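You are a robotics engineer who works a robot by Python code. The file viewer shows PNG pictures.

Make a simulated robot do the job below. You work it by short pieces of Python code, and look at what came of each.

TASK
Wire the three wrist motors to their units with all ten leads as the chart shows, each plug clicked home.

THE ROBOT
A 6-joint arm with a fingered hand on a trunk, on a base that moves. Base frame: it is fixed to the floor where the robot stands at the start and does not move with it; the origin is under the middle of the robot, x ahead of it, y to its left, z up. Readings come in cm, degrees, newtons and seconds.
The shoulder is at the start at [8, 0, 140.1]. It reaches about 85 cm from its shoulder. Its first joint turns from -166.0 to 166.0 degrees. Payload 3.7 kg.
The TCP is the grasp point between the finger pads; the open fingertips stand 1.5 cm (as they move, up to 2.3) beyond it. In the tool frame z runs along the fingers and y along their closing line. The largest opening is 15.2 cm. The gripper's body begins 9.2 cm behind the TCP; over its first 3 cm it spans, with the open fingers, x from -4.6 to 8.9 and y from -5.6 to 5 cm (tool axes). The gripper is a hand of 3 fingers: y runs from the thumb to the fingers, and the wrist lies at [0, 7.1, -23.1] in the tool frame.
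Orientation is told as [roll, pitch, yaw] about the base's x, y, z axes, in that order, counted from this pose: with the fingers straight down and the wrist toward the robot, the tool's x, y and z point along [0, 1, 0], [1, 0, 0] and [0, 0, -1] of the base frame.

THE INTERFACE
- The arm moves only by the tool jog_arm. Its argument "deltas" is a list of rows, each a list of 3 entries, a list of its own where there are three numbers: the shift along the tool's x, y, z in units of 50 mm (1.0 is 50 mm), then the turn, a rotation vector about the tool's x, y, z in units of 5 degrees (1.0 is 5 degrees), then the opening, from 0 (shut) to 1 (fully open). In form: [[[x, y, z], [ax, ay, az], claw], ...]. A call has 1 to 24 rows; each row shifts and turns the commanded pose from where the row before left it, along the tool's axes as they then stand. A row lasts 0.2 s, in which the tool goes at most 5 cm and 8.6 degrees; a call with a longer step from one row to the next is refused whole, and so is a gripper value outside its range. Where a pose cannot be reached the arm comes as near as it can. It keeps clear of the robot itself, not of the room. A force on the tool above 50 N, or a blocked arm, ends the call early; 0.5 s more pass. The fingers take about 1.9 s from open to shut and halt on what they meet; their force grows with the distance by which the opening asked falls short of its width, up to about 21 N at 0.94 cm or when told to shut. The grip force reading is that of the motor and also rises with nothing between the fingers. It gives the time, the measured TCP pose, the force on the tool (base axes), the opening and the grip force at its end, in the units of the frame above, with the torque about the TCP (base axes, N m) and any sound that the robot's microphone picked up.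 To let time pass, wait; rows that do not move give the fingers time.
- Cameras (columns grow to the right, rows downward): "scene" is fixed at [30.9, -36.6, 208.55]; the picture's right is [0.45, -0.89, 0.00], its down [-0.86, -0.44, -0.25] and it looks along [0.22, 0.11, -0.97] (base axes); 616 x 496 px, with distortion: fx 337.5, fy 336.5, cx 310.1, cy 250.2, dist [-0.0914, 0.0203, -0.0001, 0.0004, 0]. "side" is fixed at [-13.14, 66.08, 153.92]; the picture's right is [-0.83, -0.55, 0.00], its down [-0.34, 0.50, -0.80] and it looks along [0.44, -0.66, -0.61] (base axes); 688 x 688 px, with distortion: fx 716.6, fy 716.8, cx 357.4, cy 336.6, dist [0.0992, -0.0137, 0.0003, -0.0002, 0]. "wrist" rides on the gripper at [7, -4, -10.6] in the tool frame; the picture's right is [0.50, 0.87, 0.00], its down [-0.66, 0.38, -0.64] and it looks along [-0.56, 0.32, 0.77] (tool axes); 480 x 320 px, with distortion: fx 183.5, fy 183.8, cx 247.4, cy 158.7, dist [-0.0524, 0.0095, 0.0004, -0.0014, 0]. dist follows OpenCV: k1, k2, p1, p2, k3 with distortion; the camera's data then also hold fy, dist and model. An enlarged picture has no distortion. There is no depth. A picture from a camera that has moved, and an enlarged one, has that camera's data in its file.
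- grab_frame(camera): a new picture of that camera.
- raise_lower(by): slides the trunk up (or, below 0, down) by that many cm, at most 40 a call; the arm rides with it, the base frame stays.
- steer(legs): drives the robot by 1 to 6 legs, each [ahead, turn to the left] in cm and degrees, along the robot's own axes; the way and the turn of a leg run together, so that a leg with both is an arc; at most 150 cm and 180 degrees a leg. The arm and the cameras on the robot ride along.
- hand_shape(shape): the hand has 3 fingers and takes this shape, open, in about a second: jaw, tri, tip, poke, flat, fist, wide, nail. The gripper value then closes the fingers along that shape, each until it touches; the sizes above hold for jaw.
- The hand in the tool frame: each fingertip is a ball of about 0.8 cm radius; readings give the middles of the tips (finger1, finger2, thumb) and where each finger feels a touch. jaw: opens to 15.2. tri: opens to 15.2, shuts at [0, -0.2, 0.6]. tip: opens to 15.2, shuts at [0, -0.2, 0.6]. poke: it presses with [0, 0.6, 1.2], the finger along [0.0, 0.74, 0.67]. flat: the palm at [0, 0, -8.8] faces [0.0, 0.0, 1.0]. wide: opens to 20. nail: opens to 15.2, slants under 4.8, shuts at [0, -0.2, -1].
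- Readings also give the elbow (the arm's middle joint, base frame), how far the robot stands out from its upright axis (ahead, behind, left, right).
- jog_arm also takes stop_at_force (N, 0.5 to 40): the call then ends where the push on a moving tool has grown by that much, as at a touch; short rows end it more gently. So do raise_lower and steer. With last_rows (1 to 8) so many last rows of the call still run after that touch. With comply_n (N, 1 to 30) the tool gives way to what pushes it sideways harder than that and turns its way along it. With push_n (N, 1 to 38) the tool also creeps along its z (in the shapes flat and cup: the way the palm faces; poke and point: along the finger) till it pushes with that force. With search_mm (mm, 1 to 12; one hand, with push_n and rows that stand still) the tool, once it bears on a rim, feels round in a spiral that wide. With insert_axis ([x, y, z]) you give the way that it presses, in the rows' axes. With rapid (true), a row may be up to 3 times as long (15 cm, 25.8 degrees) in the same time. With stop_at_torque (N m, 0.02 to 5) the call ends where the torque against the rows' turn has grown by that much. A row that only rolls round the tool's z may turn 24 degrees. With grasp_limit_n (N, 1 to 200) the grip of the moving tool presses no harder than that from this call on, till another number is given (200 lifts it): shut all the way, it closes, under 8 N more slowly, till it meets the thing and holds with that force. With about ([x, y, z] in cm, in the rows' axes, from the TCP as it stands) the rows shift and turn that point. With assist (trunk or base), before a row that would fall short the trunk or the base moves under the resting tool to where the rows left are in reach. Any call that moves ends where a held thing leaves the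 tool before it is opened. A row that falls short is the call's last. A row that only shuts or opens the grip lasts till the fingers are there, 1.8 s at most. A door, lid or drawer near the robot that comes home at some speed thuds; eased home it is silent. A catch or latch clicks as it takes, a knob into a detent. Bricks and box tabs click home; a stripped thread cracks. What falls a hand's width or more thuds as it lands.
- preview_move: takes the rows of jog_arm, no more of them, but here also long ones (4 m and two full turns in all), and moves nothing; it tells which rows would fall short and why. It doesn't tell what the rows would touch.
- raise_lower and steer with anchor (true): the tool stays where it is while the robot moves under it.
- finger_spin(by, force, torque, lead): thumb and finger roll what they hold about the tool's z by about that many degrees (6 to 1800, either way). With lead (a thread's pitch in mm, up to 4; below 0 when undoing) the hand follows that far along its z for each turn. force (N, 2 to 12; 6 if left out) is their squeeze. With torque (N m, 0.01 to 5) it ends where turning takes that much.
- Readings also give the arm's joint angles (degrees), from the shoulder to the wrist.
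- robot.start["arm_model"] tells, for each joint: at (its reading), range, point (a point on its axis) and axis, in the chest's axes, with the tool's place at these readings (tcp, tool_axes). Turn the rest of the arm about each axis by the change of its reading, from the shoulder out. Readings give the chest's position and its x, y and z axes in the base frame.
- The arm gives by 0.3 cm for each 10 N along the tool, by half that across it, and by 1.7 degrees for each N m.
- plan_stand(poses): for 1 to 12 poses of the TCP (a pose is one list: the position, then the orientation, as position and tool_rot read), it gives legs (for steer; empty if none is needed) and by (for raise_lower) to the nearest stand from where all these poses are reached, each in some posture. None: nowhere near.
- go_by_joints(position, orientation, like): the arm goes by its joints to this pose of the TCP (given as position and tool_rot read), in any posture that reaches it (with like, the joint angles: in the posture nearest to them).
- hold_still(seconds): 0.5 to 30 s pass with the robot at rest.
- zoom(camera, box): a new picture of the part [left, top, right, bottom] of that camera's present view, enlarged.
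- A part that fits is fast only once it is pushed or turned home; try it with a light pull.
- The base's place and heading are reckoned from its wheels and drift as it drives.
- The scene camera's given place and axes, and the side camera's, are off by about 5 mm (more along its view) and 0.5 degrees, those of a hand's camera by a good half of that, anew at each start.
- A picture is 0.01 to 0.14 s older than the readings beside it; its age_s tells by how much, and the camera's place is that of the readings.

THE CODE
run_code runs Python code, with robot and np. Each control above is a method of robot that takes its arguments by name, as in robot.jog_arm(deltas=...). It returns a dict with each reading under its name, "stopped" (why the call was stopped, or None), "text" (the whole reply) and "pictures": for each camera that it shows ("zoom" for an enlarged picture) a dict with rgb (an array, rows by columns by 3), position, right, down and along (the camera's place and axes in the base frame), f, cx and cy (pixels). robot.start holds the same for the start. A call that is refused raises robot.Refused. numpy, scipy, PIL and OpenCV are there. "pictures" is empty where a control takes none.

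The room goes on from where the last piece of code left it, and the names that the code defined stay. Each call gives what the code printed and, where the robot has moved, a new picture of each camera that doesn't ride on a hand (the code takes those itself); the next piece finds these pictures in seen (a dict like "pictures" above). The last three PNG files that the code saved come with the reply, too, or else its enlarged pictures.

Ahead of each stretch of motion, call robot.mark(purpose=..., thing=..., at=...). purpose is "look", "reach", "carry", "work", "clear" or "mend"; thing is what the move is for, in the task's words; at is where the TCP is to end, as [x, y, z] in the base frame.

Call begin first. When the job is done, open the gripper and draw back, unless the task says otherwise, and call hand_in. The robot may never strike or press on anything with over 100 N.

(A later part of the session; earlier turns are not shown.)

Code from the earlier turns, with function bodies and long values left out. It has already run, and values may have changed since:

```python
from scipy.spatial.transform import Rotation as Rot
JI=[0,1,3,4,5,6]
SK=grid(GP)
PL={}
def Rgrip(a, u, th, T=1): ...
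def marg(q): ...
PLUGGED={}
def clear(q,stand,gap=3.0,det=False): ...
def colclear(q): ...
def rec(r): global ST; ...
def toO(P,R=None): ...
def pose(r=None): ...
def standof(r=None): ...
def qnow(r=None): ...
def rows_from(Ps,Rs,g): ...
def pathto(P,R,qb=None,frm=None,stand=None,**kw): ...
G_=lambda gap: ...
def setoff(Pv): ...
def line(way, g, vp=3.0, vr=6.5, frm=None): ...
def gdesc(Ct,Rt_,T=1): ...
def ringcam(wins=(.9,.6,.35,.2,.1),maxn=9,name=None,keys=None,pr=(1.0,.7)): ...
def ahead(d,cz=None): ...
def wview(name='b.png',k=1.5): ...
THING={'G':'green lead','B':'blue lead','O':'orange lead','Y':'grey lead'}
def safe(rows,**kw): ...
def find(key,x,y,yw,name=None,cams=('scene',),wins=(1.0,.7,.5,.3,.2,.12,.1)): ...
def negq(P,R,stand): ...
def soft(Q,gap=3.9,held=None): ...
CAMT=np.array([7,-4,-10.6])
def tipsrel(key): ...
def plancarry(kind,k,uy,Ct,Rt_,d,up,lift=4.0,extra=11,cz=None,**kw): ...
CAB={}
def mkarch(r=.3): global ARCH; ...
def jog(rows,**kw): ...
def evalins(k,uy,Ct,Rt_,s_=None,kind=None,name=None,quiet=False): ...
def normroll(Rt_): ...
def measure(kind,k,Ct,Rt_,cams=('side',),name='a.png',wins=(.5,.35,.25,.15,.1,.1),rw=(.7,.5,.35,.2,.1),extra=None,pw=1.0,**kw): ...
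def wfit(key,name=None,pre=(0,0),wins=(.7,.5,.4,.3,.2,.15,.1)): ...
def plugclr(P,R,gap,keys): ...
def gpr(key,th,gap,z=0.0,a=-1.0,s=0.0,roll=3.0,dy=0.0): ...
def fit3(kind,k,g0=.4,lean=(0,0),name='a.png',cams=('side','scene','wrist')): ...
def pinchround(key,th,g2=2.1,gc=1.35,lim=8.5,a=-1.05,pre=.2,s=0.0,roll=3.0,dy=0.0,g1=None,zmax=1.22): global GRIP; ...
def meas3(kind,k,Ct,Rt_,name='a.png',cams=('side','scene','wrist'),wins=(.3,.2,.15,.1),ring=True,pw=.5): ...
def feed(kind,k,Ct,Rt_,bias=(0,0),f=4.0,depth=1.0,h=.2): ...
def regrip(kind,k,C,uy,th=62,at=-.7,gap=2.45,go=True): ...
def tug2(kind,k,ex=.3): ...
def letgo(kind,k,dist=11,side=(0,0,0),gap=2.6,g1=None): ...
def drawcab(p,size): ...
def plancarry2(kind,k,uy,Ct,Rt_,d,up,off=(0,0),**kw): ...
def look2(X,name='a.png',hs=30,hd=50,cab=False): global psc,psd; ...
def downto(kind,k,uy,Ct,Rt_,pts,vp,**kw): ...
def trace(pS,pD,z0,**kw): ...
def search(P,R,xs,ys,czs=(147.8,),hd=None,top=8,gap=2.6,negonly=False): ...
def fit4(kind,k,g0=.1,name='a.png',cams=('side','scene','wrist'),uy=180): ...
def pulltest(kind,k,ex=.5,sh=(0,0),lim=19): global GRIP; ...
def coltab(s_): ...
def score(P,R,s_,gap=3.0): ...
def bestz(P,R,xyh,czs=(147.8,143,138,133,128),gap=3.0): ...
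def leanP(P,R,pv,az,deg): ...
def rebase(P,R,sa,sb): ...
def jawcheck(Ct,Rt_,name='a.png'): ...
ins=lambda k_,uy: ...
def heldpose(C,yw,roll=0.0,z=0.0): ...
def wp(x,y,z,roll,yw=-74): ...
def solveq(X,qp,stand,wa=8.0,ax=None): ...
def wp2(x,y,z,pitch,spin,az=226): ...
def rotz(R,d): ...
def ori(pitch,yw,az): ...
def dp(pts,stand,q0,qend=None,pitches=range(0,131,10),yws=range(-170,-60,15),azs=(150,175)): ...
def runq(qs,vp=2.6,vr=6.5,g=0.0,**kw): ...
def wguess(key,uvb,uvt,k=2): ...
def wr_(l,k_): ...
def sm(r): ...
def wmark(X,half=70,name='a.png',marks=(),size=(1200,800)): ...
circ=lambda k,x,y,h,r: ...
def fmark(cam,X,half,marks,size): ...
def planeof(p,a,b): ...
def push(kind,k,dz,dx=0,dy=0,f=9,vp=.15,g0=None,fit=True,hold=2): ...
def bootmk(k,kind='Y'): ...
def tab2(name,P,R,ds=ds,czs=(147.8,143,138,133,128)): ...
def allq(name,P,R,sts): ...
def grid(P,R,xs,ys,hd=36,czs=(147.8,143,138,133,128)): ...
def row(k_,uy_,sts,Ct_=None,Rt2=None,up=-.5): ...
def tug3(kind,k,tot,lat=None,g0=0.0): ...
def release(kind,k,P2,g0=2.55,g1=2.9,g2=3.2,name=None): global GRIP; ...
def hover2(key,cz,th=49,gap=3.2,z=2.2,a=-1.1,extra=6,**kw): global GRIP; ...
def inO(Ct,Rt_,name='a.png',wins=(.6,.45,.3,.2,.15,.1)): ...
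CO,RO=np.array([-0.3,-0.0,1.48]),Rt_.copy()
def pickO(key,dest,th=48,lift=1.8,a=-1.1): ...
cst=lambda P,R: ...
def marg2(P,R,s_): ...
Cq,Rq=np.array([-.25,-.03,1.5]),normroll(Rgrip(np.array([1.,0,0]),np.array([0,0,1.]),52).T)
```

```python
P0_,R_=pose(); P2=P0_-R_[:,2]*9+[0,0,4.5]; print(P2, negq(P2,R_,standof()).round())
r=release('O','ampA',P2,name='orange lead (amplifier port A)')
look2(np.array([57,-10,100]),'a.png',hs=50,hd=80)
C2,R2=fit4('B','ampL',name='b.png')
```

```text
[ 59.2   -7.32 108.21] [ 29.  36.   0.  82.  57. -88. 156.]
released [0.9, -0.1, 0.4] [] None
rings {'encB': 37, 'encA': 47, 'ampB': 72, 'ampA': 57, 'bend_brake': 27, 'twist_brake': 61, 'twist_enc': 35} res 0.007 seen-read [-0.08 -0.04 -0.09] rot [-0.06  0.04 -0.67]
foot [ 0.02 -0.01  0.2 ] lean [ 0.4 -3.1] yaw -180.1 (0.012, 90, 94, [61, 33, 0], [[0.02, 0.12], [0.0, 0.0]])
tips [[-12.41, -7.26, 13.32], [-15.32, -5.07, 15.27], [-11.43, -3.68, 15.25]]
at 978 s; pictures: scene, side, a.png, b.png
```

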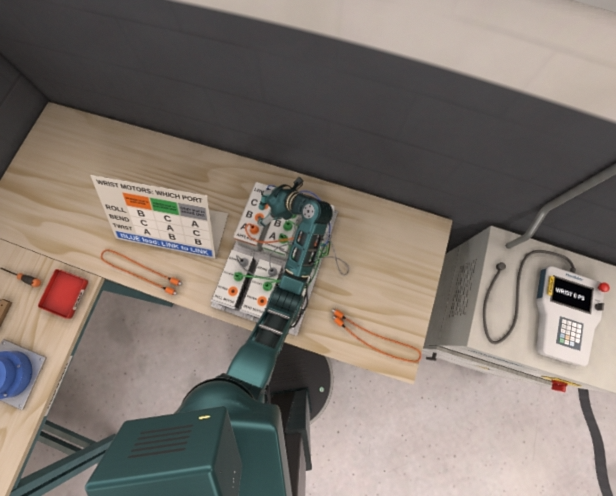

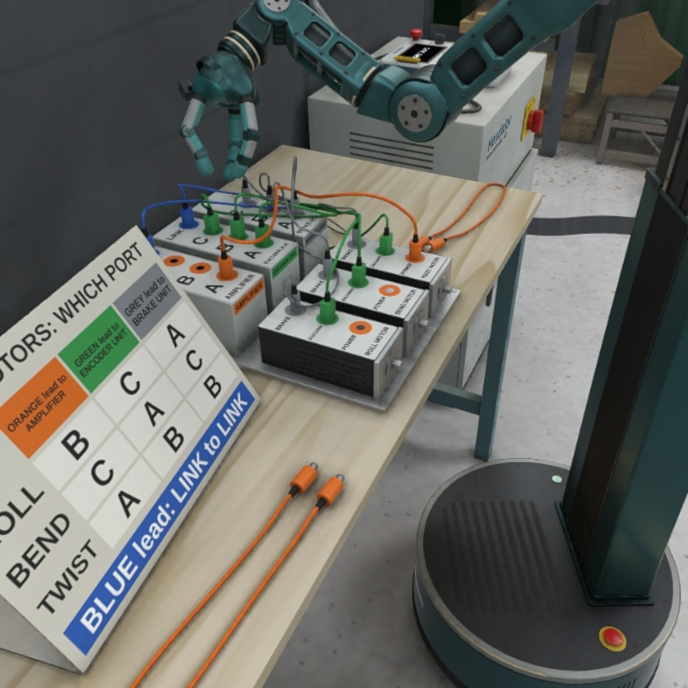

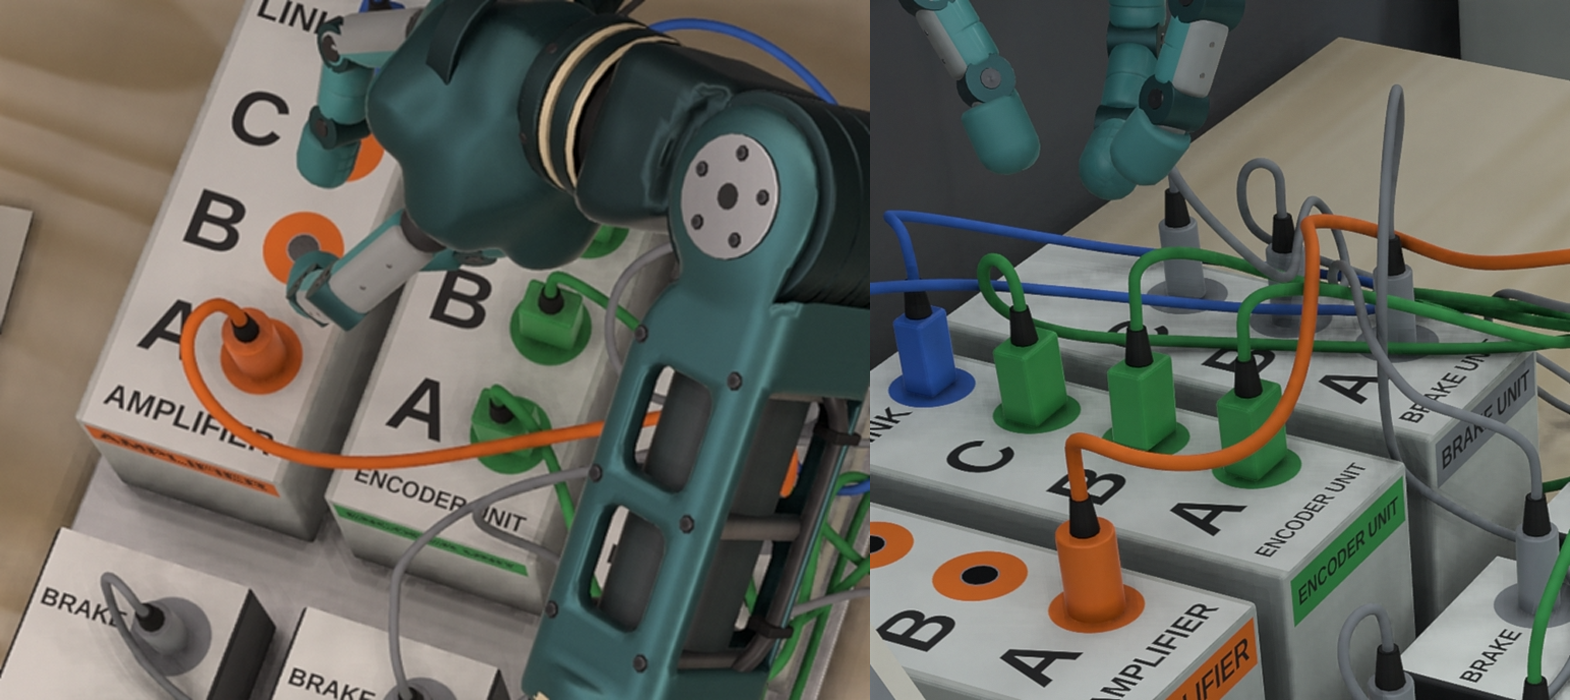

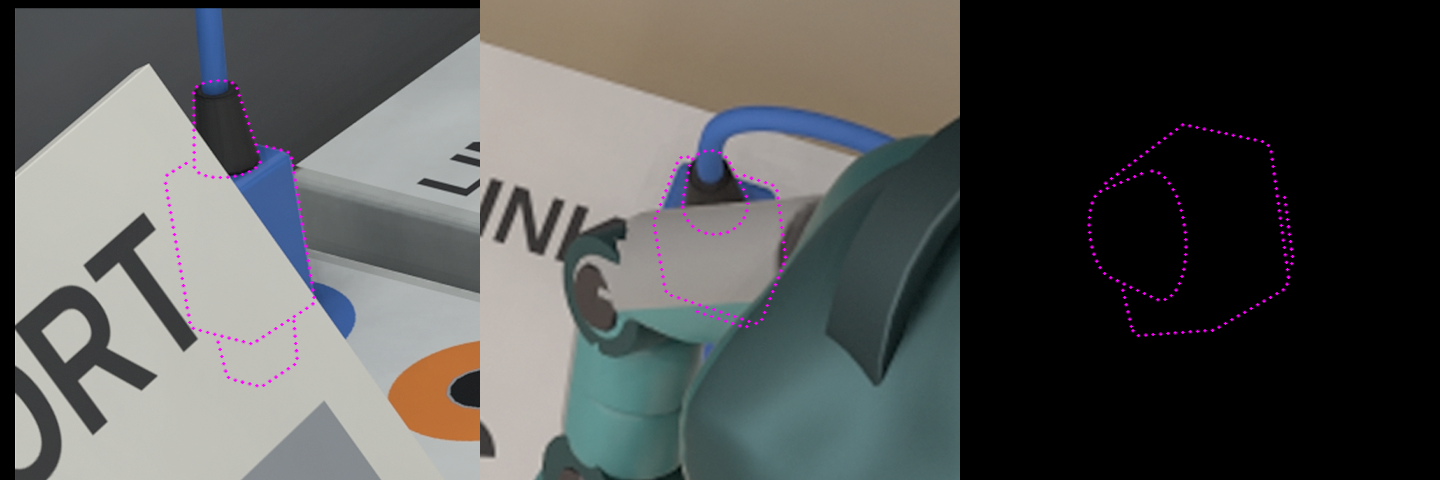

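```python
robot.mark(purpose='reach',thing=THING['O'],at=toO(PL['O2a'][1]+[0,0,1]).tolist())
r=rec(robot.raise_lower(by=float(145-standof()[3]))); print(r['stopped'],standof())
r=rec(robot.steer(legs=[[-11,0]])); print(r['stopped'],r['force'],standof(),pose()[0])
Pv,Rv,pc=ringcam(); setoff(Pv); print(standof())
find('O2a',41.47,-43.7,73.4,'a.png'); find('O2b',43.93,-42.44,83.5)
look2(np.array([50,-18,97]),'b.png',hs=55,hd=90)
```

```text
None (np.float64(6.803200578530314), np.float64(-34.48318135020213), 36.14911151608441, np.float64(144.63841826736206))
None [-0.2, -0.4, -0.5] (np.float64(-2.076799421469686), np.float64(-40.83318135020213), 36.2430566794239, np.float64(144.66841826736209)) [ 50.25 -13.73 111.54]
rings {'twist_brake': 33, 'bend_brake': 42, 'twist_enc': 32, 'bend_enc': 53, 'roll_brake': 56, 'twist_pow': 40, 'bend_pow': 26, 'roll_enc': 54, 'roll_pow': 51} res 0.006 seen-read [-0.02  0.14  0.07] rot [-0.03  0.09 -0.84]
(np.float64(-2.0975937057243277), np.float64(-40.69111271664695), 36.2430566794239, np.float64(144.74176146016973))
O2a moved [-0.  0.  0.] yaw 73.4 -> 73.3 (0.02, 130, 141, [141], [])
O2b moved [ 0.02 -0.01  0.  ] yaw 83.5 -> 83.5 (0.015, 128, 153, [153], [])
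at 981 s; pictures: scene, side, a.png, b.png
```

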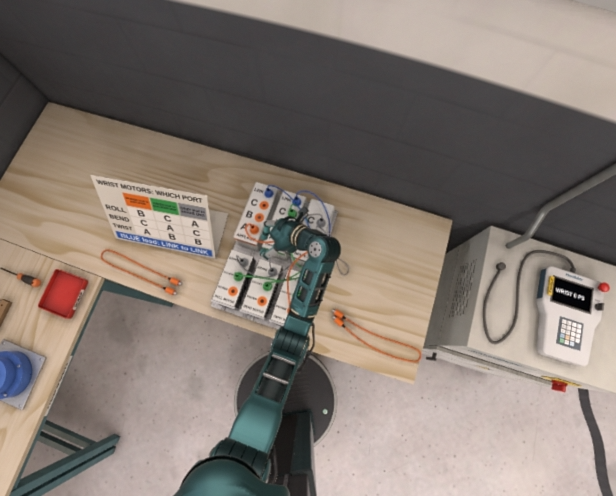

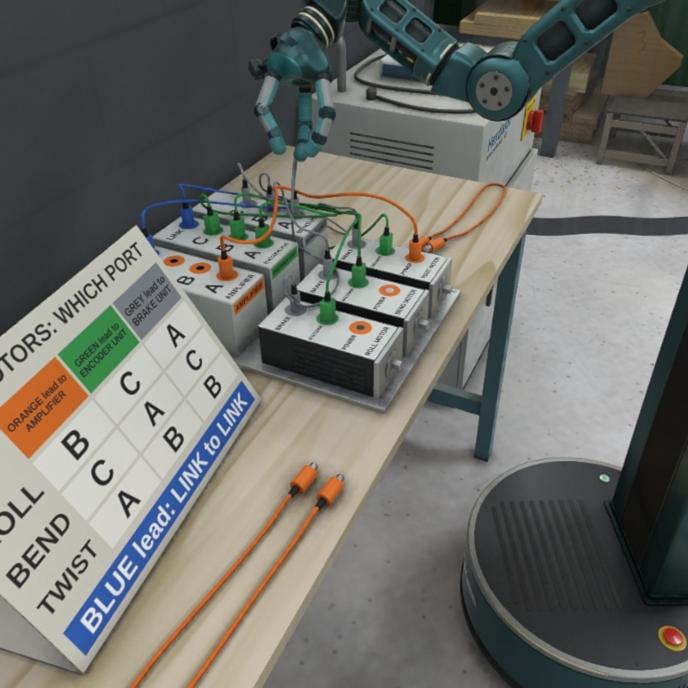

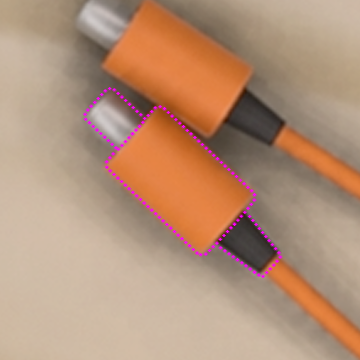

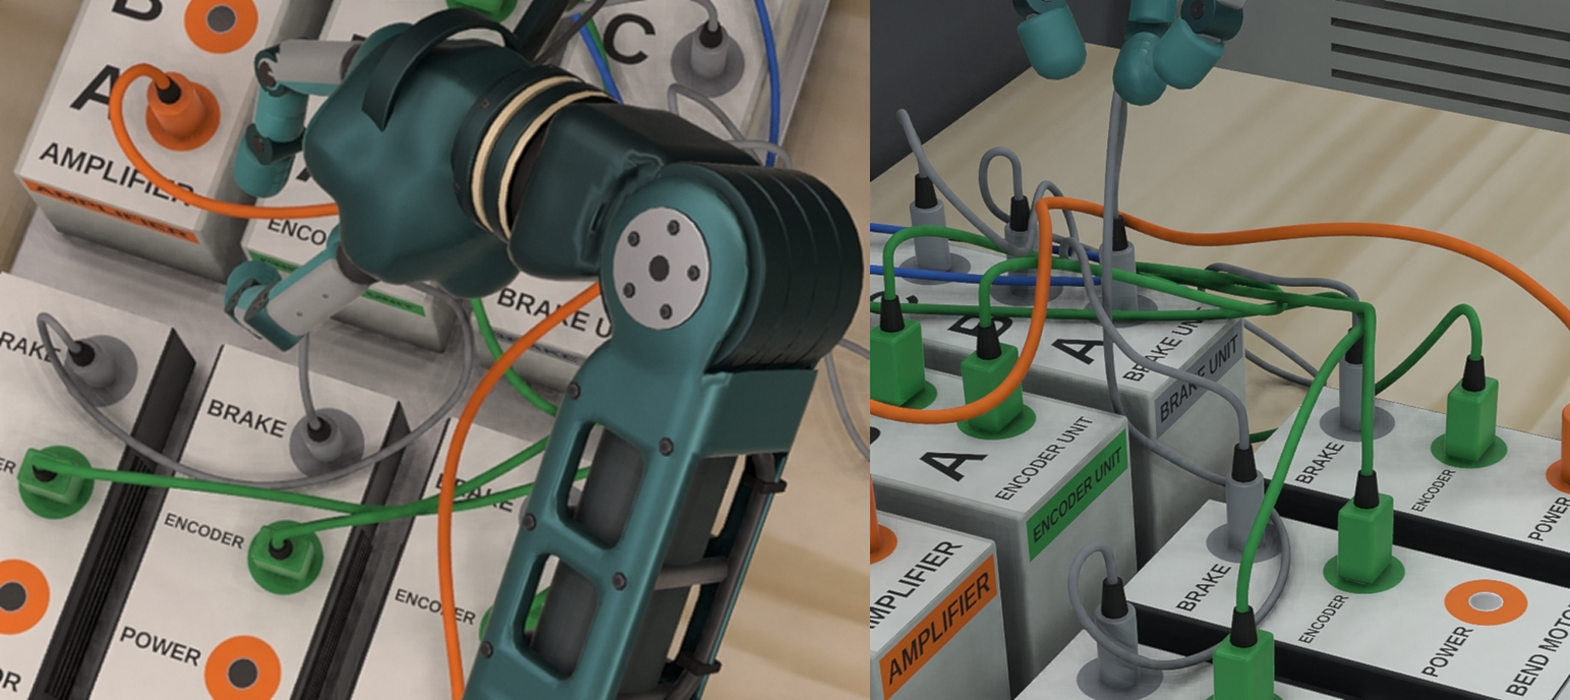

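```python
CAB['O1']=np.array([(36.8,-27.1,95),(38,-26,99),(43,-23.5,102),(49,-22,101),(55,-24,99),(60,-25,99),(61,-22,101),(57,-15,101),(54,-8,99),(54,-2,100),(56,0,101),(56.4,-2,98)],float); mkarch()
key='O2a'
for kk in ('O2a','O2b'): PL[kk]=('O',PL[kk][1]+[.35,.15,0],PL[kk][2])
TH2,RO2=43,-3
for a_,z_ in ((-3.4,2.1),(-3.4,.25),(-2.2,.25),(-1.1,.25),(-1.1,-.4)):
    P,R=gpr(key,TH2,2.9,z_,a_,0,RO2); print(a_,z_,negq(P,R,standof()).round(),plugclr(P,R,2.9,['O2a','O2b']))
Pg,Rg=gpr(key,TH2,2.9,2.1,-3.4,0,RO2)
Ps,Rs,Q=pathto(Pg,Rg,qb=negq(Pg,Rg,standof()),gap=3.0,extra=8,hm=2.6,vr=7.5)
print(np.c_[Ps,Ps+Rs@CAMT,Q[:,JI],soft(Q,3),[colclear(q) for q in Q]].round().astype(int)[::2])
```

```text
-3.4 2.1 [  69.   32.    0.   40.    8. -108.  -60.] ({'O2a': (np.float64(1.7), 12), 'O2b': (np.float64(2.37), 6)}, array([2.26, 3.03, 4.23, 2.02, 2.63, 3.79]))
-3.4 0.25 [ 69.  37.   0.  27.   8. -99. -61.] ({'O2a': (np.float64(0.89), 0), 'O2b': (np.float64(1.68), 6)}, array([0.41, 1.18, 2.38, 0.17, 0.78, 1.94]))
-2.2 0.25 [  68.   35.    0.   30.    9. -100.  -60.] ({'O2a': (np.float64(0.44), 12), 'O2b': (np.float64(0.5), 6)}, array([0.41, 1.18, 2.38, 0.17, 0.78, 1.94]))
-1.1 0.25 [  66.   34.    0.   33.    9. -101.  -58.] ({'O2a': (np.float64(0.22), 12), 'O2b': (np.float64(-0.55), 6)}, array([0.41, 1.18, 2.38, 0.17, 0.78, 1.94]))
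-1.1 -0.4 [ 66.  36.   0.  27.   9. -98. -59.] ({'O2a': (np.float64(0.24), 6), 'O2b': (np.float64(-0.58), 6)}, array([-0.24,  0.53,  1.73, -0.48,  0.13,  1.29]))
rows 24 len 49 arm clr 17.5 hand clr 2.0 margin 6.9 zmax 112 q [ 29.  37.   0.  82.  57. -89. 157.] [  69.   32.    0.   40.    8. -108.  -60.]
[[  50  -14  112   61  -19  118   29   37   82   57  -89  157    6   27]
 [  51  -17  110   61  -21  118   33   37   78   59  -93  142    4   26]
 [  52  -22  107   62  -24  117   37   38   73   61  -98  123    2   25]
 [  54  -27  104   61  -26  115   41   38   67   60 -103  104    2   25]
 [  55  -30  101   60  -29  113   45   39   62   59 -106   85    3   24]
 [  55  -33   99   59  -31  112   49   39   56   55 -107   65    2   23]
 [  55  -36   96   56  -33  109   52   38   50   51 -108   46    2   22]
 [  54  -38   94   53  -35  107   55   38   46   46 -108   27    4   21]
 [  53  -40   92   49  -37  104   58   37   42   39 -108    8    8   20]
 [  50  -42   90   45  -40  102   61   36   39   31 -108  -11    9   19]
 [  47  -44   89   40  -43  100   64   35   38   23 -108  -30   11   18]
 [  44  -45   88   36  -46   98   67   33   39   14 -108  -48   14   16]
 [  41  -46   87   32  -48   97   69   32   40    8 -108  -60   14   15]]
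at 981 s; pictures: none, as the robot has not moved
```

```python
r=safe(rows_from(Ps,Rs,G_(2.9))); GRIP=G_(2.9); print(r['force'],pose()[0]-Pg,qnow())
d_=wfit('O2a','a.png',wins=(.8,.6,.45,.3,.2,.15,.1)); print(tipsrel(key)); PL['O2b']=('O',PL['O2b'][1]+d_,PL['O2b'][2]); wview('b.png',2)
```

```text
[0.1, 0.9, -0.4] [0.04 0.24 0.09] [  69.    31.2    0.    41.9    8.  -108.1  -59.6]
O2a moved [ 0.05 -0.    0.  ] yaw 73.3 -> 74.5 (0.019, 116, 119, [119], [])
[[-0.67, 0.29, 5.55], [-3.19, -1.81, 3.29], [-3.14, 2.12, 3.23]]
at 986 s; pictures: scene, side, a.png, b.png
```

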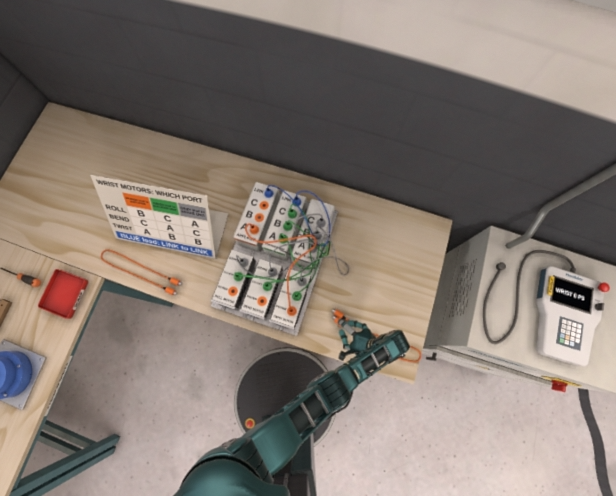

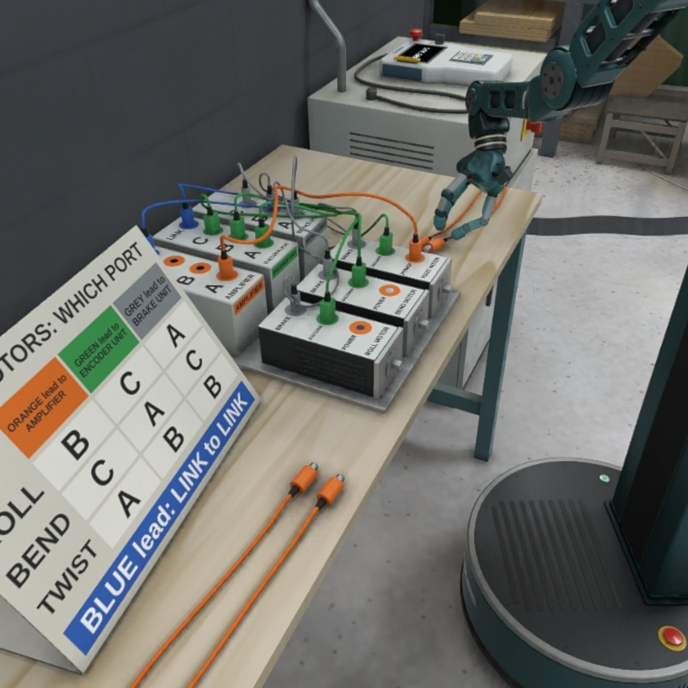

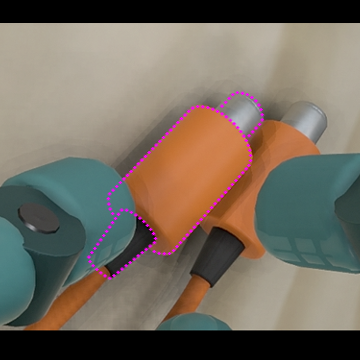

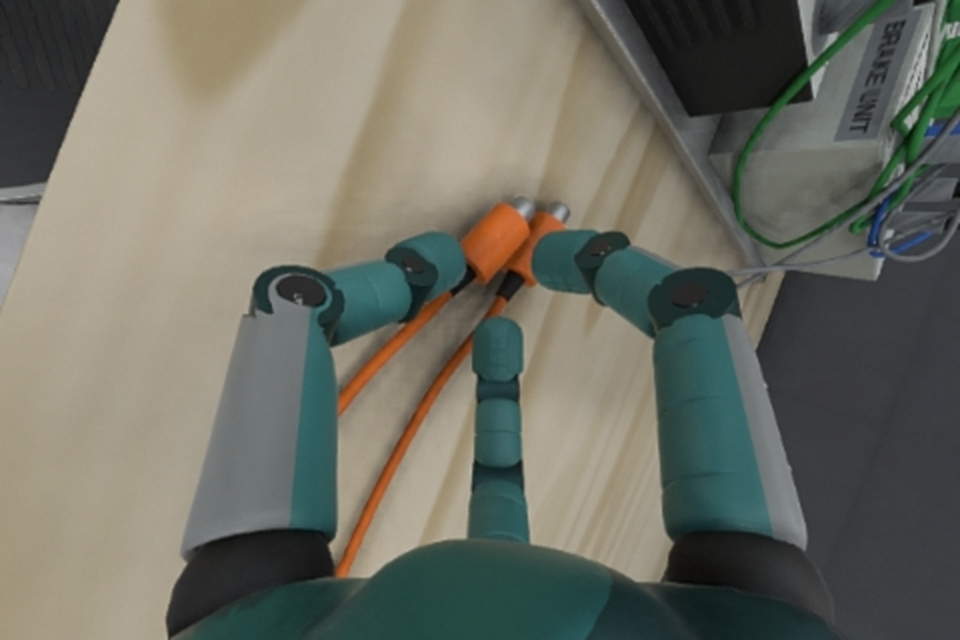

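```python
way=[gpr(key,TH2,2.9,z_,a_,s_,RO2) for a_,z_,s_ in ((-3.3,.9,.25),(-3.0,.3,.25),(-2.2,.25,.12),(-1.15,.25,0))]
r=jog(line(way,G_(2.9),vp=[.6,.4,.35,.3]),stop_at_force=2.5); print(r['force'],r.get('touch'))
wfit('O2a','a.png',wins=(.6,.45,.3,.2,.15,.1)); print(tipsrel(key)); wview('b.png',2)
```

```text
[0.3, 0.0, -0.4] None
O2a moved [-0.08 -0.21  0.  ] yaw 74.5 -> 74.9 (0.021, 120, 138, [138], [])
[[1.33, 0.15, 3.59], [-1.15, -1.98, 1.32], [-1.17, 1.95, 1.26]]
at 989 s; pictures: scene, side, a.png, b.png
```

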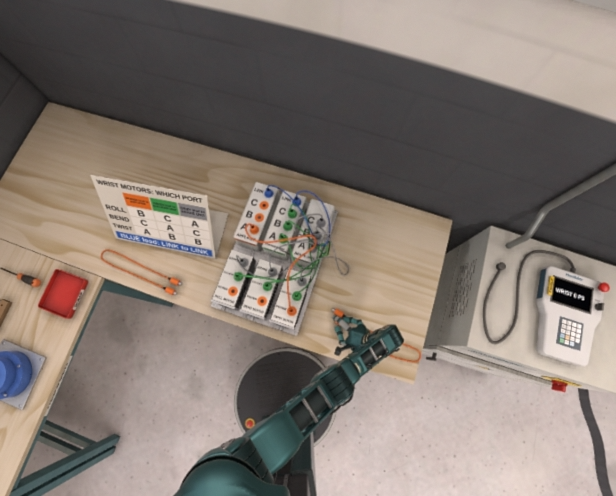

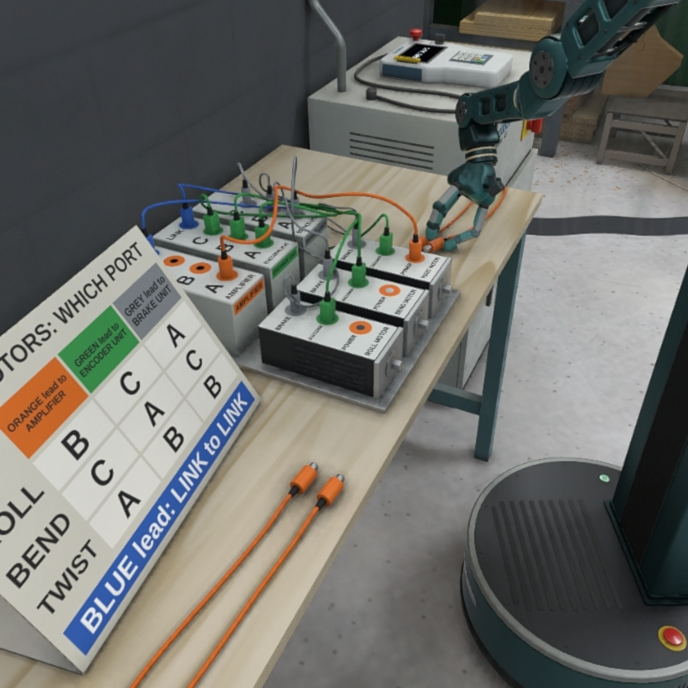

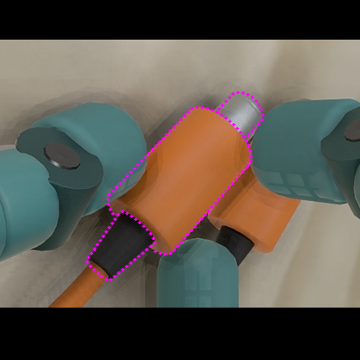

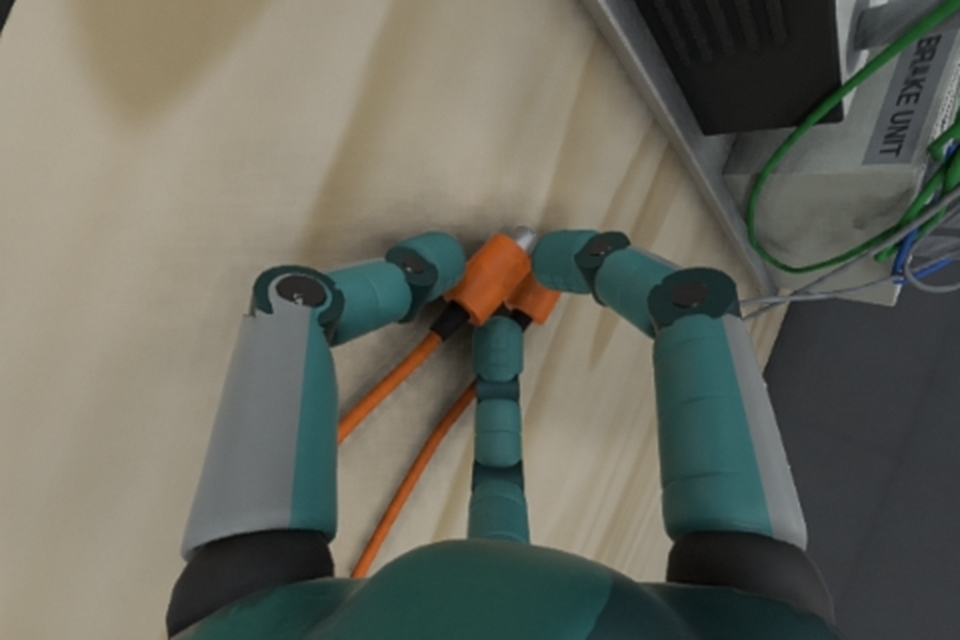

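```python
ok=pinchround(key,TH2,g2=2.9,gc=1.5,lim=12,a=-1.1,dy=0,pre=.2,roll=RO2)
if ok:
    robot.mark(purpose='carry',thing='orange lead (bend motor power port)',at=toO(SK['bend_pow']+[0,0,3]).tolist())
    P_,R_=pose(); r=jog(line([(P_+[0,0,1.8],R_)],0.0,vp=.6)); print(r['force'],sm(r),qnow())
    Ct,Rt_=inO(CO,RO)
```

```text
STOPPED: stopped in row 5: the force on the tool changed by as much as was aske
[[1.41, 0.29, 3.32], [-1.02, -1.79, 1.14], [-1.06, 1.95, 1.01]] [-0.1, 0.6, 1.1] None 3.75
[[0.45, 0.3, 2.84], [-0.89, -1.4, 1.35], [-0.95, 1.73, 1.11]] [-0.55, 0.41, 5.69] [[1.16, 0.26, 1.28], [-1.19, 0.48, 0.47], [-0.33, -1.42, 0.67]] 1.91 10.4 3.14
[-1.1, -0.3, -0.1] (994.1, 3.22, np.float64(1.95), 1.8, 5.4, [True, True, True], [40.9, -44.4, 86.0], [[0.83, 0.53, 0.2], [-1.51, 0.94, 0.56], [-0.09, -1.95, 0.71]]) [  66.2   32.1    0.    38.8    8.7 -106.   -58.8]
in hand [-0.28 -0.19  1.69] (0.015, 99, 104, [104], []) theta 48.6 side -1.3 roll -9.2 tips(a,s,u) [[-0.25, -0.38, 1.94], [-1.21, -1.61, 0.11], [-1.17, 1.61, 0.37]]
theta 48.6 side -1.3 roll 1.1 tips(a,s,u) [[-0.25, -0.02, 1.97], [-1.21, -1.56, 0.4], [-1.17, 1.65, 0.08]] [([0.31, 0.44, 1.07], 68), ([-1.24, -0.9, 0.33], 20), ([-1.1, 1.04, 0.14], 8)]
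at 994 s; pictures: scene, side, a.png
```

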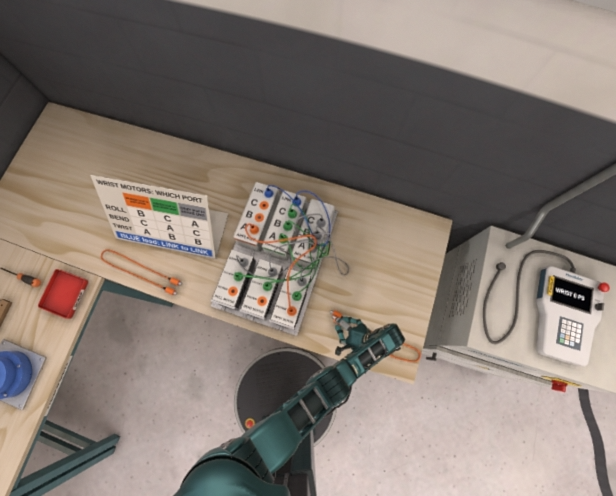

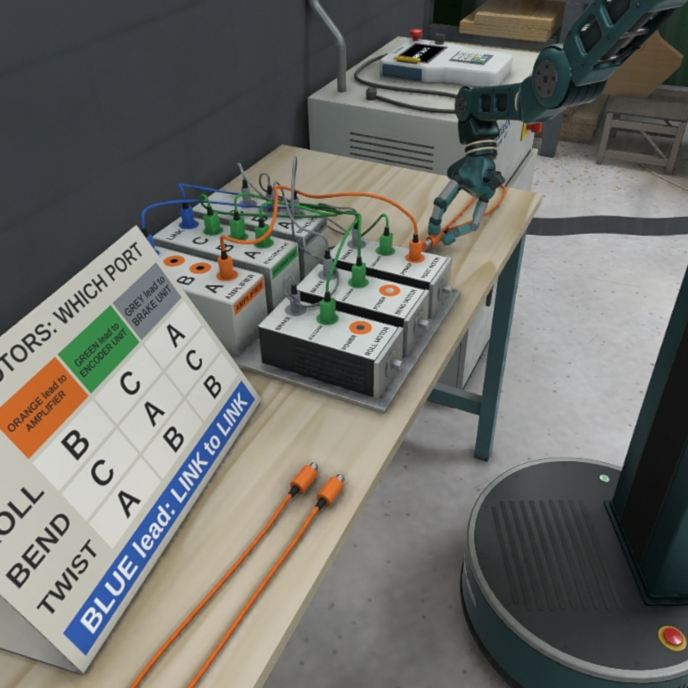

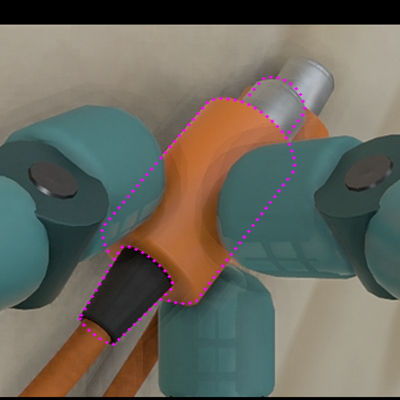

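```python
k='bend_pow'; uy=186
Cq=Ct.copy(); Rq=normroll(Rot.from_rotvec(np.radians(-3.5)*np.cross([0,0,1],[.866,.5,0])).as_matrix()@Rt_); print(gdesc(Cq,Rq))
PAD=2.5; pre,rows,Ps,Rs,Q=plancarry('O',k,uy,Cq,Rq,0,3.5,lift=1.0,extra=6,vp=2.4,vr=6); PAD=2
print([round(colclear(q),1) for q in Q[::2]]); print(np.c_[[(R@Rt_)[:,0] for R in Rs[::3]]].round(2)); evalins(k,uy,Cq,Rq)
```

```text
theta 52.1 side -1.3 roll 1.0 tips(a,s,u) [[-0.37, -0.03, 1.96], [-1.23, -1.56, 0.32], [-1.18, 1.65, 0.01]]
rows 26 len 44 arm clr 19.2 hand clr 2.3 margin 5.3 zmax 108 q [  66.   31.    0.   44.    9. -110.  -58.] [-24. -10.   0. 115. -64. -89. -70.]
[[   0   42  -44   87   33  -46   97   66   31   44    9 -110  -58   21   13   21   13]
 [   2   42  -44   88   33  -47   97   65   27   53    8 -109  -63   20   13   20   13]
 [   4   43  -43   89   33  -46   97   63   22   66    6 -108  -68   19   12   19   12]
 [   6   43  -42   91   32  -46   98   59   17   80    2 -108  -71   17   10   17   10]
 [   8   43  -41   93   32  -44   99   54   12   94   -3 -108  -74   16    9   16    9]
 [  10   43  -39   96   31  -43  101   48    7  107   -9 -108  -76   16    7   16    7]
 [  12   42  -37   99   30  -41  104   41    3  118  -17 -108  -77   16    5   16    5]
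 [  14   41  -35  102   29  -40  107   32   -1  129  -26 -108  -79   18    3   18    3]
 [  16   40  -32  106   28  -38  109   22   -4  137  -36 -106  -80   20    3   20    3]
 [  18   38  -29  108   27  -35  111    9   -6  140  -45 -103  -81   22    2   22    2]
 [  20   37  -24  107   27  -32  110   -3   -8  138  -52  -99  -79   22    3   22    3]
 [  22   36  -21  104   27  -30  108  -13  -10  131  -57  -96  -77   21    3   21    3]
 [  24   35  -18  100   26  -28  106  -20  -10  122  -61  -92  -73   21    2   21    2]
 [  26   34  -17   98   26  -26  104  -24  -10  115  -64  -89  -70   20    2   20    2]]
[np.float64(15.7), np.float64(14.8), np.float64(13.8), np.float64(13.2), np.float64(12.5), np.float64(11.5), np.float64(10.4), np.float64(9.1), np.float64(7.7), np.float64(6.3), np.float64(4.9), np.float64(4.1), np.float64(4.0), np.float64(4.3)]
[[ 0.24  0.96 -0.1 ]
 [ 0.12  0.98 -0.13]
 [-0.02  0.96 -0.27]
 [-0.1   0.88 -0.47]
 [-0.13  0.74 -0.66]
 [-0.09  0.58 -0.81]
 [-0.05  0.41 -0.91]
 [-0.07  0.23 -0.97]
 [-0.07  0.06 -1.  ]]
bend_pow 186  24/ 18/18 hard {'motors': (0.8, 0)} soft {} cam [ 26.1 -26.6  99.4]
at 994 s; pictures: none, as the robot has not moved
```

```python
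GRIP=G_(1.2)
r=safe(pre+rows,grasp_limit_n=14); print(sm(r),r['force'])
Ct,Rt_=inO(Cq,Rq,'c.png')
Ct,Rt_=measure('O',k,Ct,Rt_,pw=0)
look2(np.array([40,-36,90]),'b.png',hs=75,hd=100)
```

```text
(1000.8, 3.09, np.float64(2.0), 1.79, 6.5, [False, True, True], [33.1, -16.7, 97.6], [[0.74, 0.45, 0.2], [-1.46, 0.89, 0.55], [0.04, -1.81, 0.71]]) [-0.8, 0.5, -0.9]
in hand [-0.44 -0.14  1.78] (0.016, 94, 100, [100], []) theta 54.1 side 0.6 roll -6.9 tips(a,s,u) [[-0.51, -0.17, 1.99], [-1.2, -1.46, 0.25], [-1.13, 1.62, 0.49]]
theta 54.1 side 0.6 roll -0.5 tips(a,s,u) [[-0.51, 0.06, 2.0], [-1.2, -1.42, 0.42], [-1.13, 1.67, 0.3]] [None, ([-1.2, -0.9, 0.29], 18), ([-1.22, 1.1, 0.22], 11)]
rings {'bend_pow': 72, 'bend_enc': 52, 'bend_brake': 17, 'roll_enc': 11, 'encA': 45, 'brkB': 24} res 0.006 seen-read [ 0.1   0.12 -0.02] rot [ 0.18 -0.1  -0.74]
(0.013, 159, 176, [98, 78], [[0.0, 0.0]])
tip-socket (rig) [0.02 0.3  3.69] lean 3.3 3.6 u yaw 7.7
theta 55.7 side 1.6 roll -1.1 tips(a,s,u) [[-0.44, -0.07, 1.84], [-1.06, -1.54, 0.22], [-1.04, 1.55, 0.15]] 6.5
at 1001 s; pictures: scene, side, c.png, a.png, b.png
```

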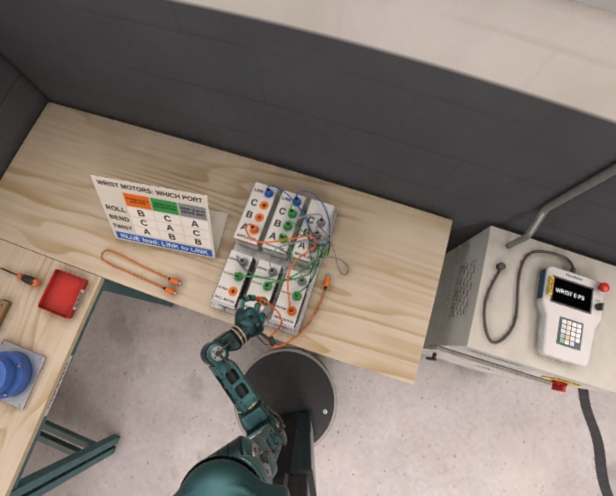

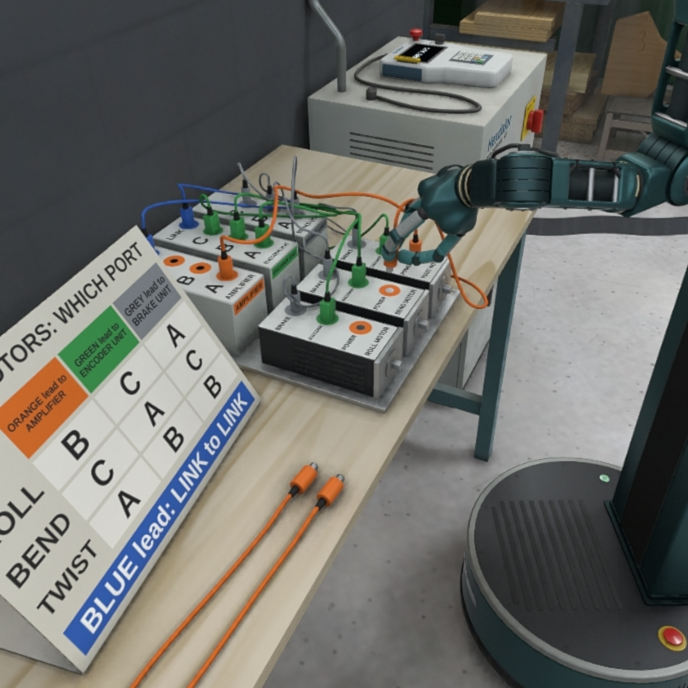

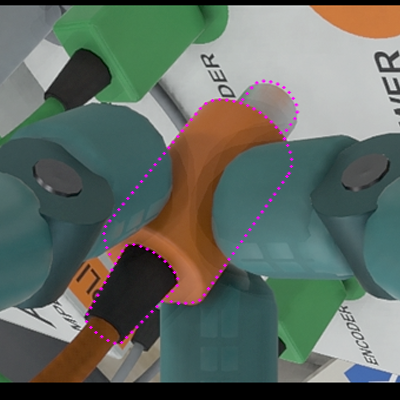

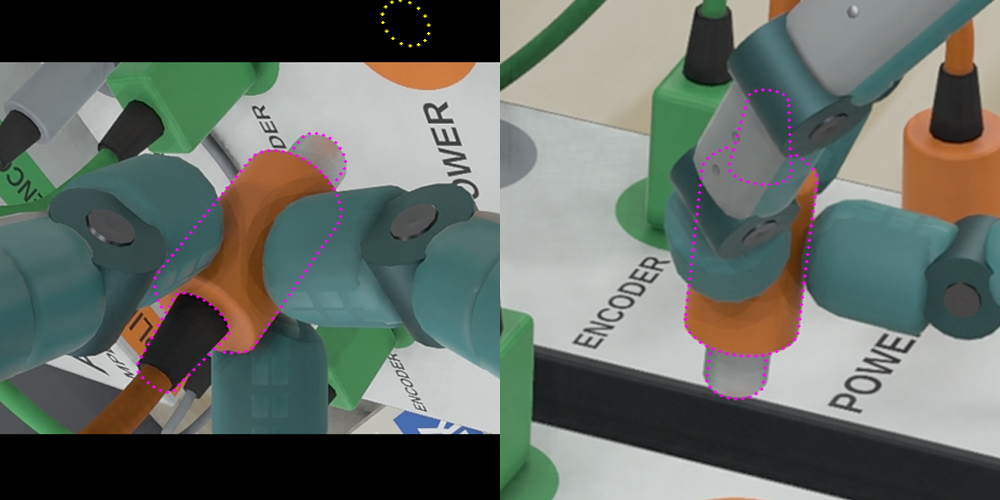

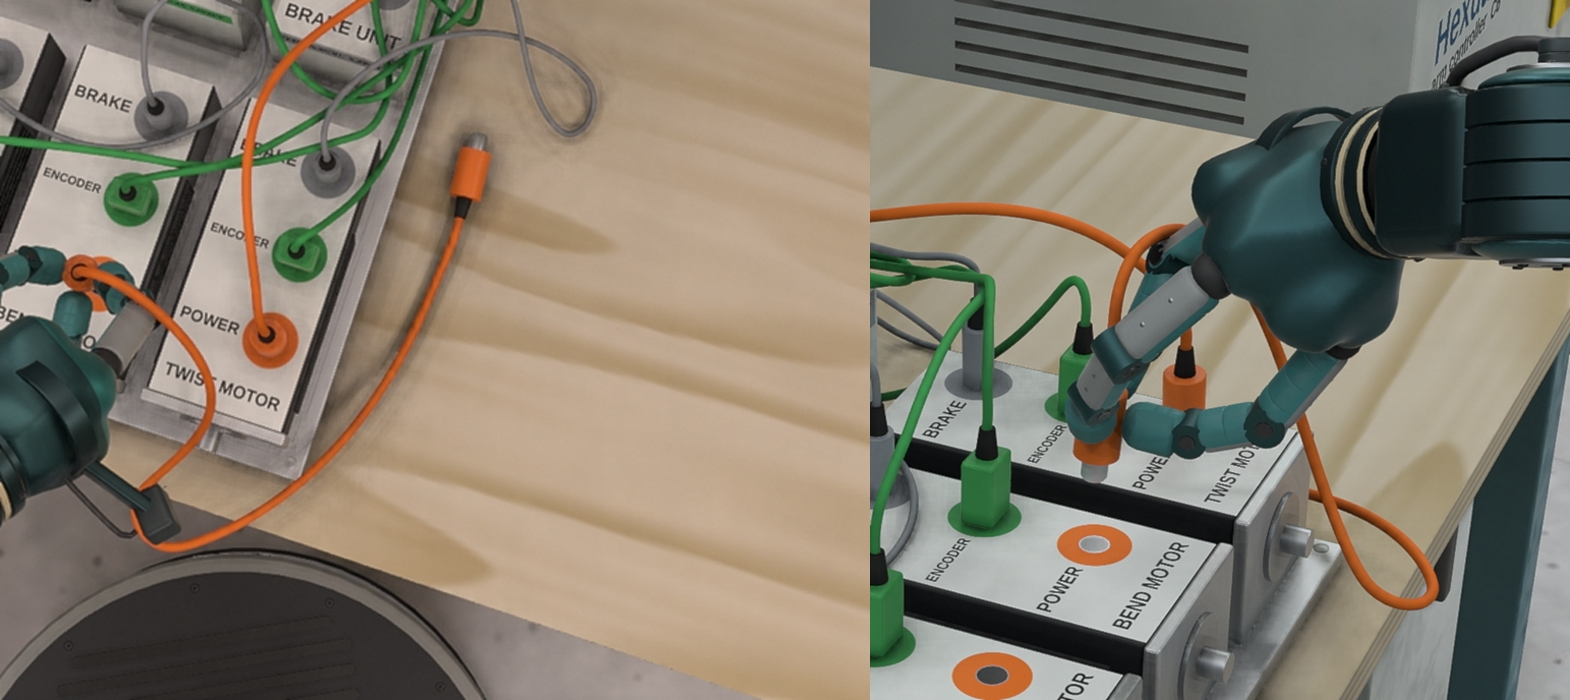

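```python
r=downto('O',k,uy,Ct,Rt_,[(0,0,1.8),(0,0,.5)],[.65,.4],stop_at_force=3.5); print(sm(r))
Ct,Rt_=meas3('O',k,Ct,Rt_,wins=(.45,.3,.2,.15,.1))
```

```text
[0.0, -0.3, -0.4] 6.3 3.09 [None, [-1.23, 0.39, 0.56], [-0.3, -1.42, 0.69]] []
(1003.2, 3.09, np.float64(2.04), 1.79, 6.3, [False, True, True], [33.5, -16.6, 94.4], [[0.74, 0.45, 0.2], [-1.46, 0.89, 0.55], [0.04, -1.81, 0.71]])
rings {'bend_pow': 47, 'bend_enc': 38, 'roll_pow': 72, 'bend_brake': 15, 'roll_enc': 29, 'roll_brake': 9, 'brkA': 14, 'encA': 14} res 0.004 seen-read [-0.15 -0.13  0.12] rot [ 0.01 -0.16 -0.81]
tip [ 0.04 -0.03  0.41] lean [0.8 0.7] (0.016, 187, 223, [52, 73, 98], [[0.05, -0.01], [-0.0, 0.04]])
theta 55.3 side 1.0 roll -0.7 tips(a,s,u) [[-0.47, -0.08, 1.84], [-1.12, -1.55, 0.24], [-1.07, 1.54, 0.14]]
at 1003 s; pictures: scene, side, a.png
```

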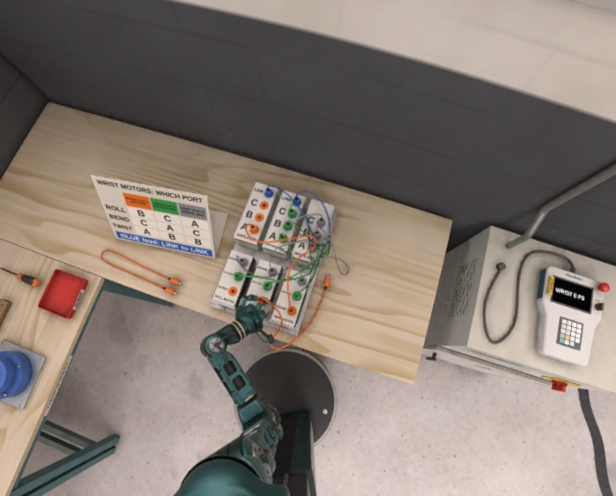

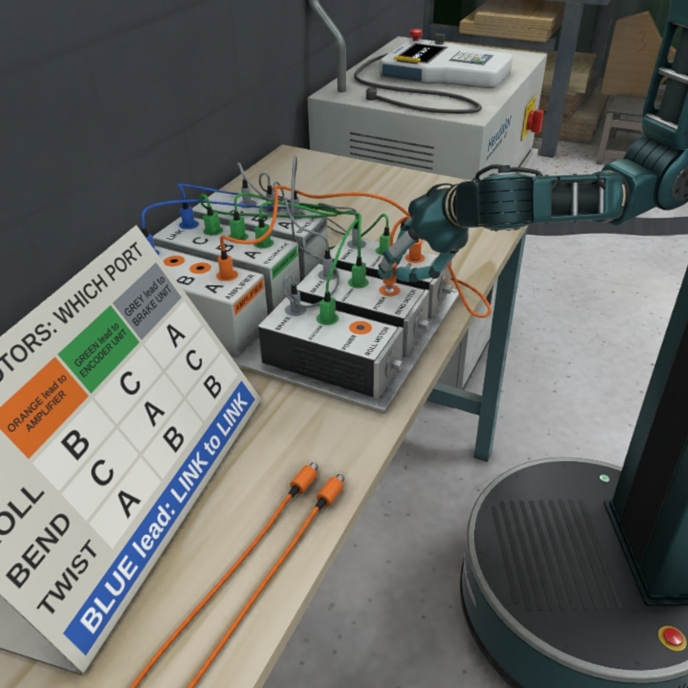

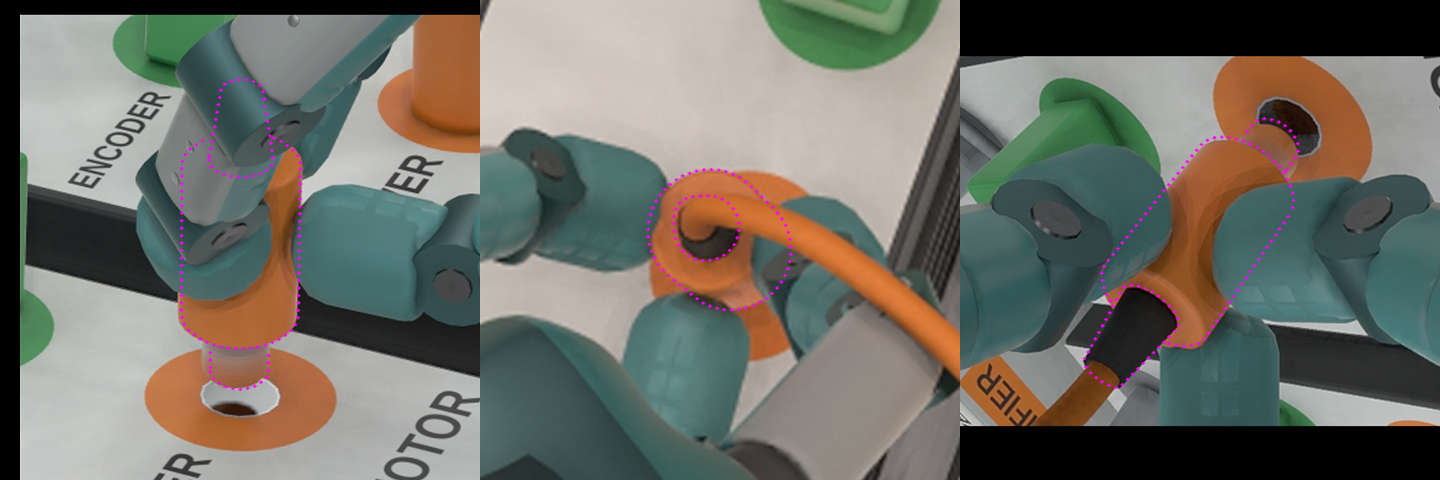

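```python
robot.mark(purpose='work',thing='orange lead (bend motor power port)',at=toO(pose()[0]-[0,0,1.7]).tolist())
e=feed('O',k,Ct,Rt_,bias=(0.02,0),f=4,depth=.75,h=.25); print(sm(ST))
C2,R2=fit3('O',k,max(.1,1.2+e[2]),(0,0))
```

```text
rings {'bend_pow': 38, 'twist_enc': 9, 'bend_enc': 26, 'roll_pow': 72, 'bend_brake': 12, 'roll_enc': 26, 'roll_brake': 13, 'brkA': 14} res 0.004 seen-read [ 0.17  0.09 -0.04] rot [-0.05 -0.16 -0.8 ]
fed [-0.09 -0.1  -0.56] (array([-1.7,  0.3,  2.5]), array([ 2., -5., -2.])) 12.1 3.03 []
(1006.2, 3.03, np.float64(1.86), 1.75, 12.1, [True, True, True], [33.2, -16.7, 93.4], [[0.66, 0.28, 0.17], [-1.46, 0.89, 0.55], [0.01, -1.76, 0.68]])
rings {'bend_pow': 38, 'bend_enc': 26, 'roll_pow': 72, 'bend_brake': 13, 'roll_enc': 26, 'roll_brake': 15, 'brkA': 14, 'encA': 13} res 0.004 seen-read [ 0.    0.   -0.01] rot [-0.04 -0.17 -0.79]
foot [-0.02 -0.02  0.72] lean [-0.6 -0.4] (0.021, 175, 212, [52, 70, 90], [[0.05, -0.01], [0.0, -0.01]])
theta 56.5 side 1.9 roll -1.2 tips(a,s,u) [[-0.54, 0.04, 1.75], [-1.02, -1.54, 0.23], [-1.03, 1.5, 0.18]] [([-0.05, 0.32, 1.09], 74), ([-0.99, -0.92, 0.2], 12), ([-1.08, 0.94, 0.16], 10)]
at 1006 s; pictures: scene, side, a.png
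```

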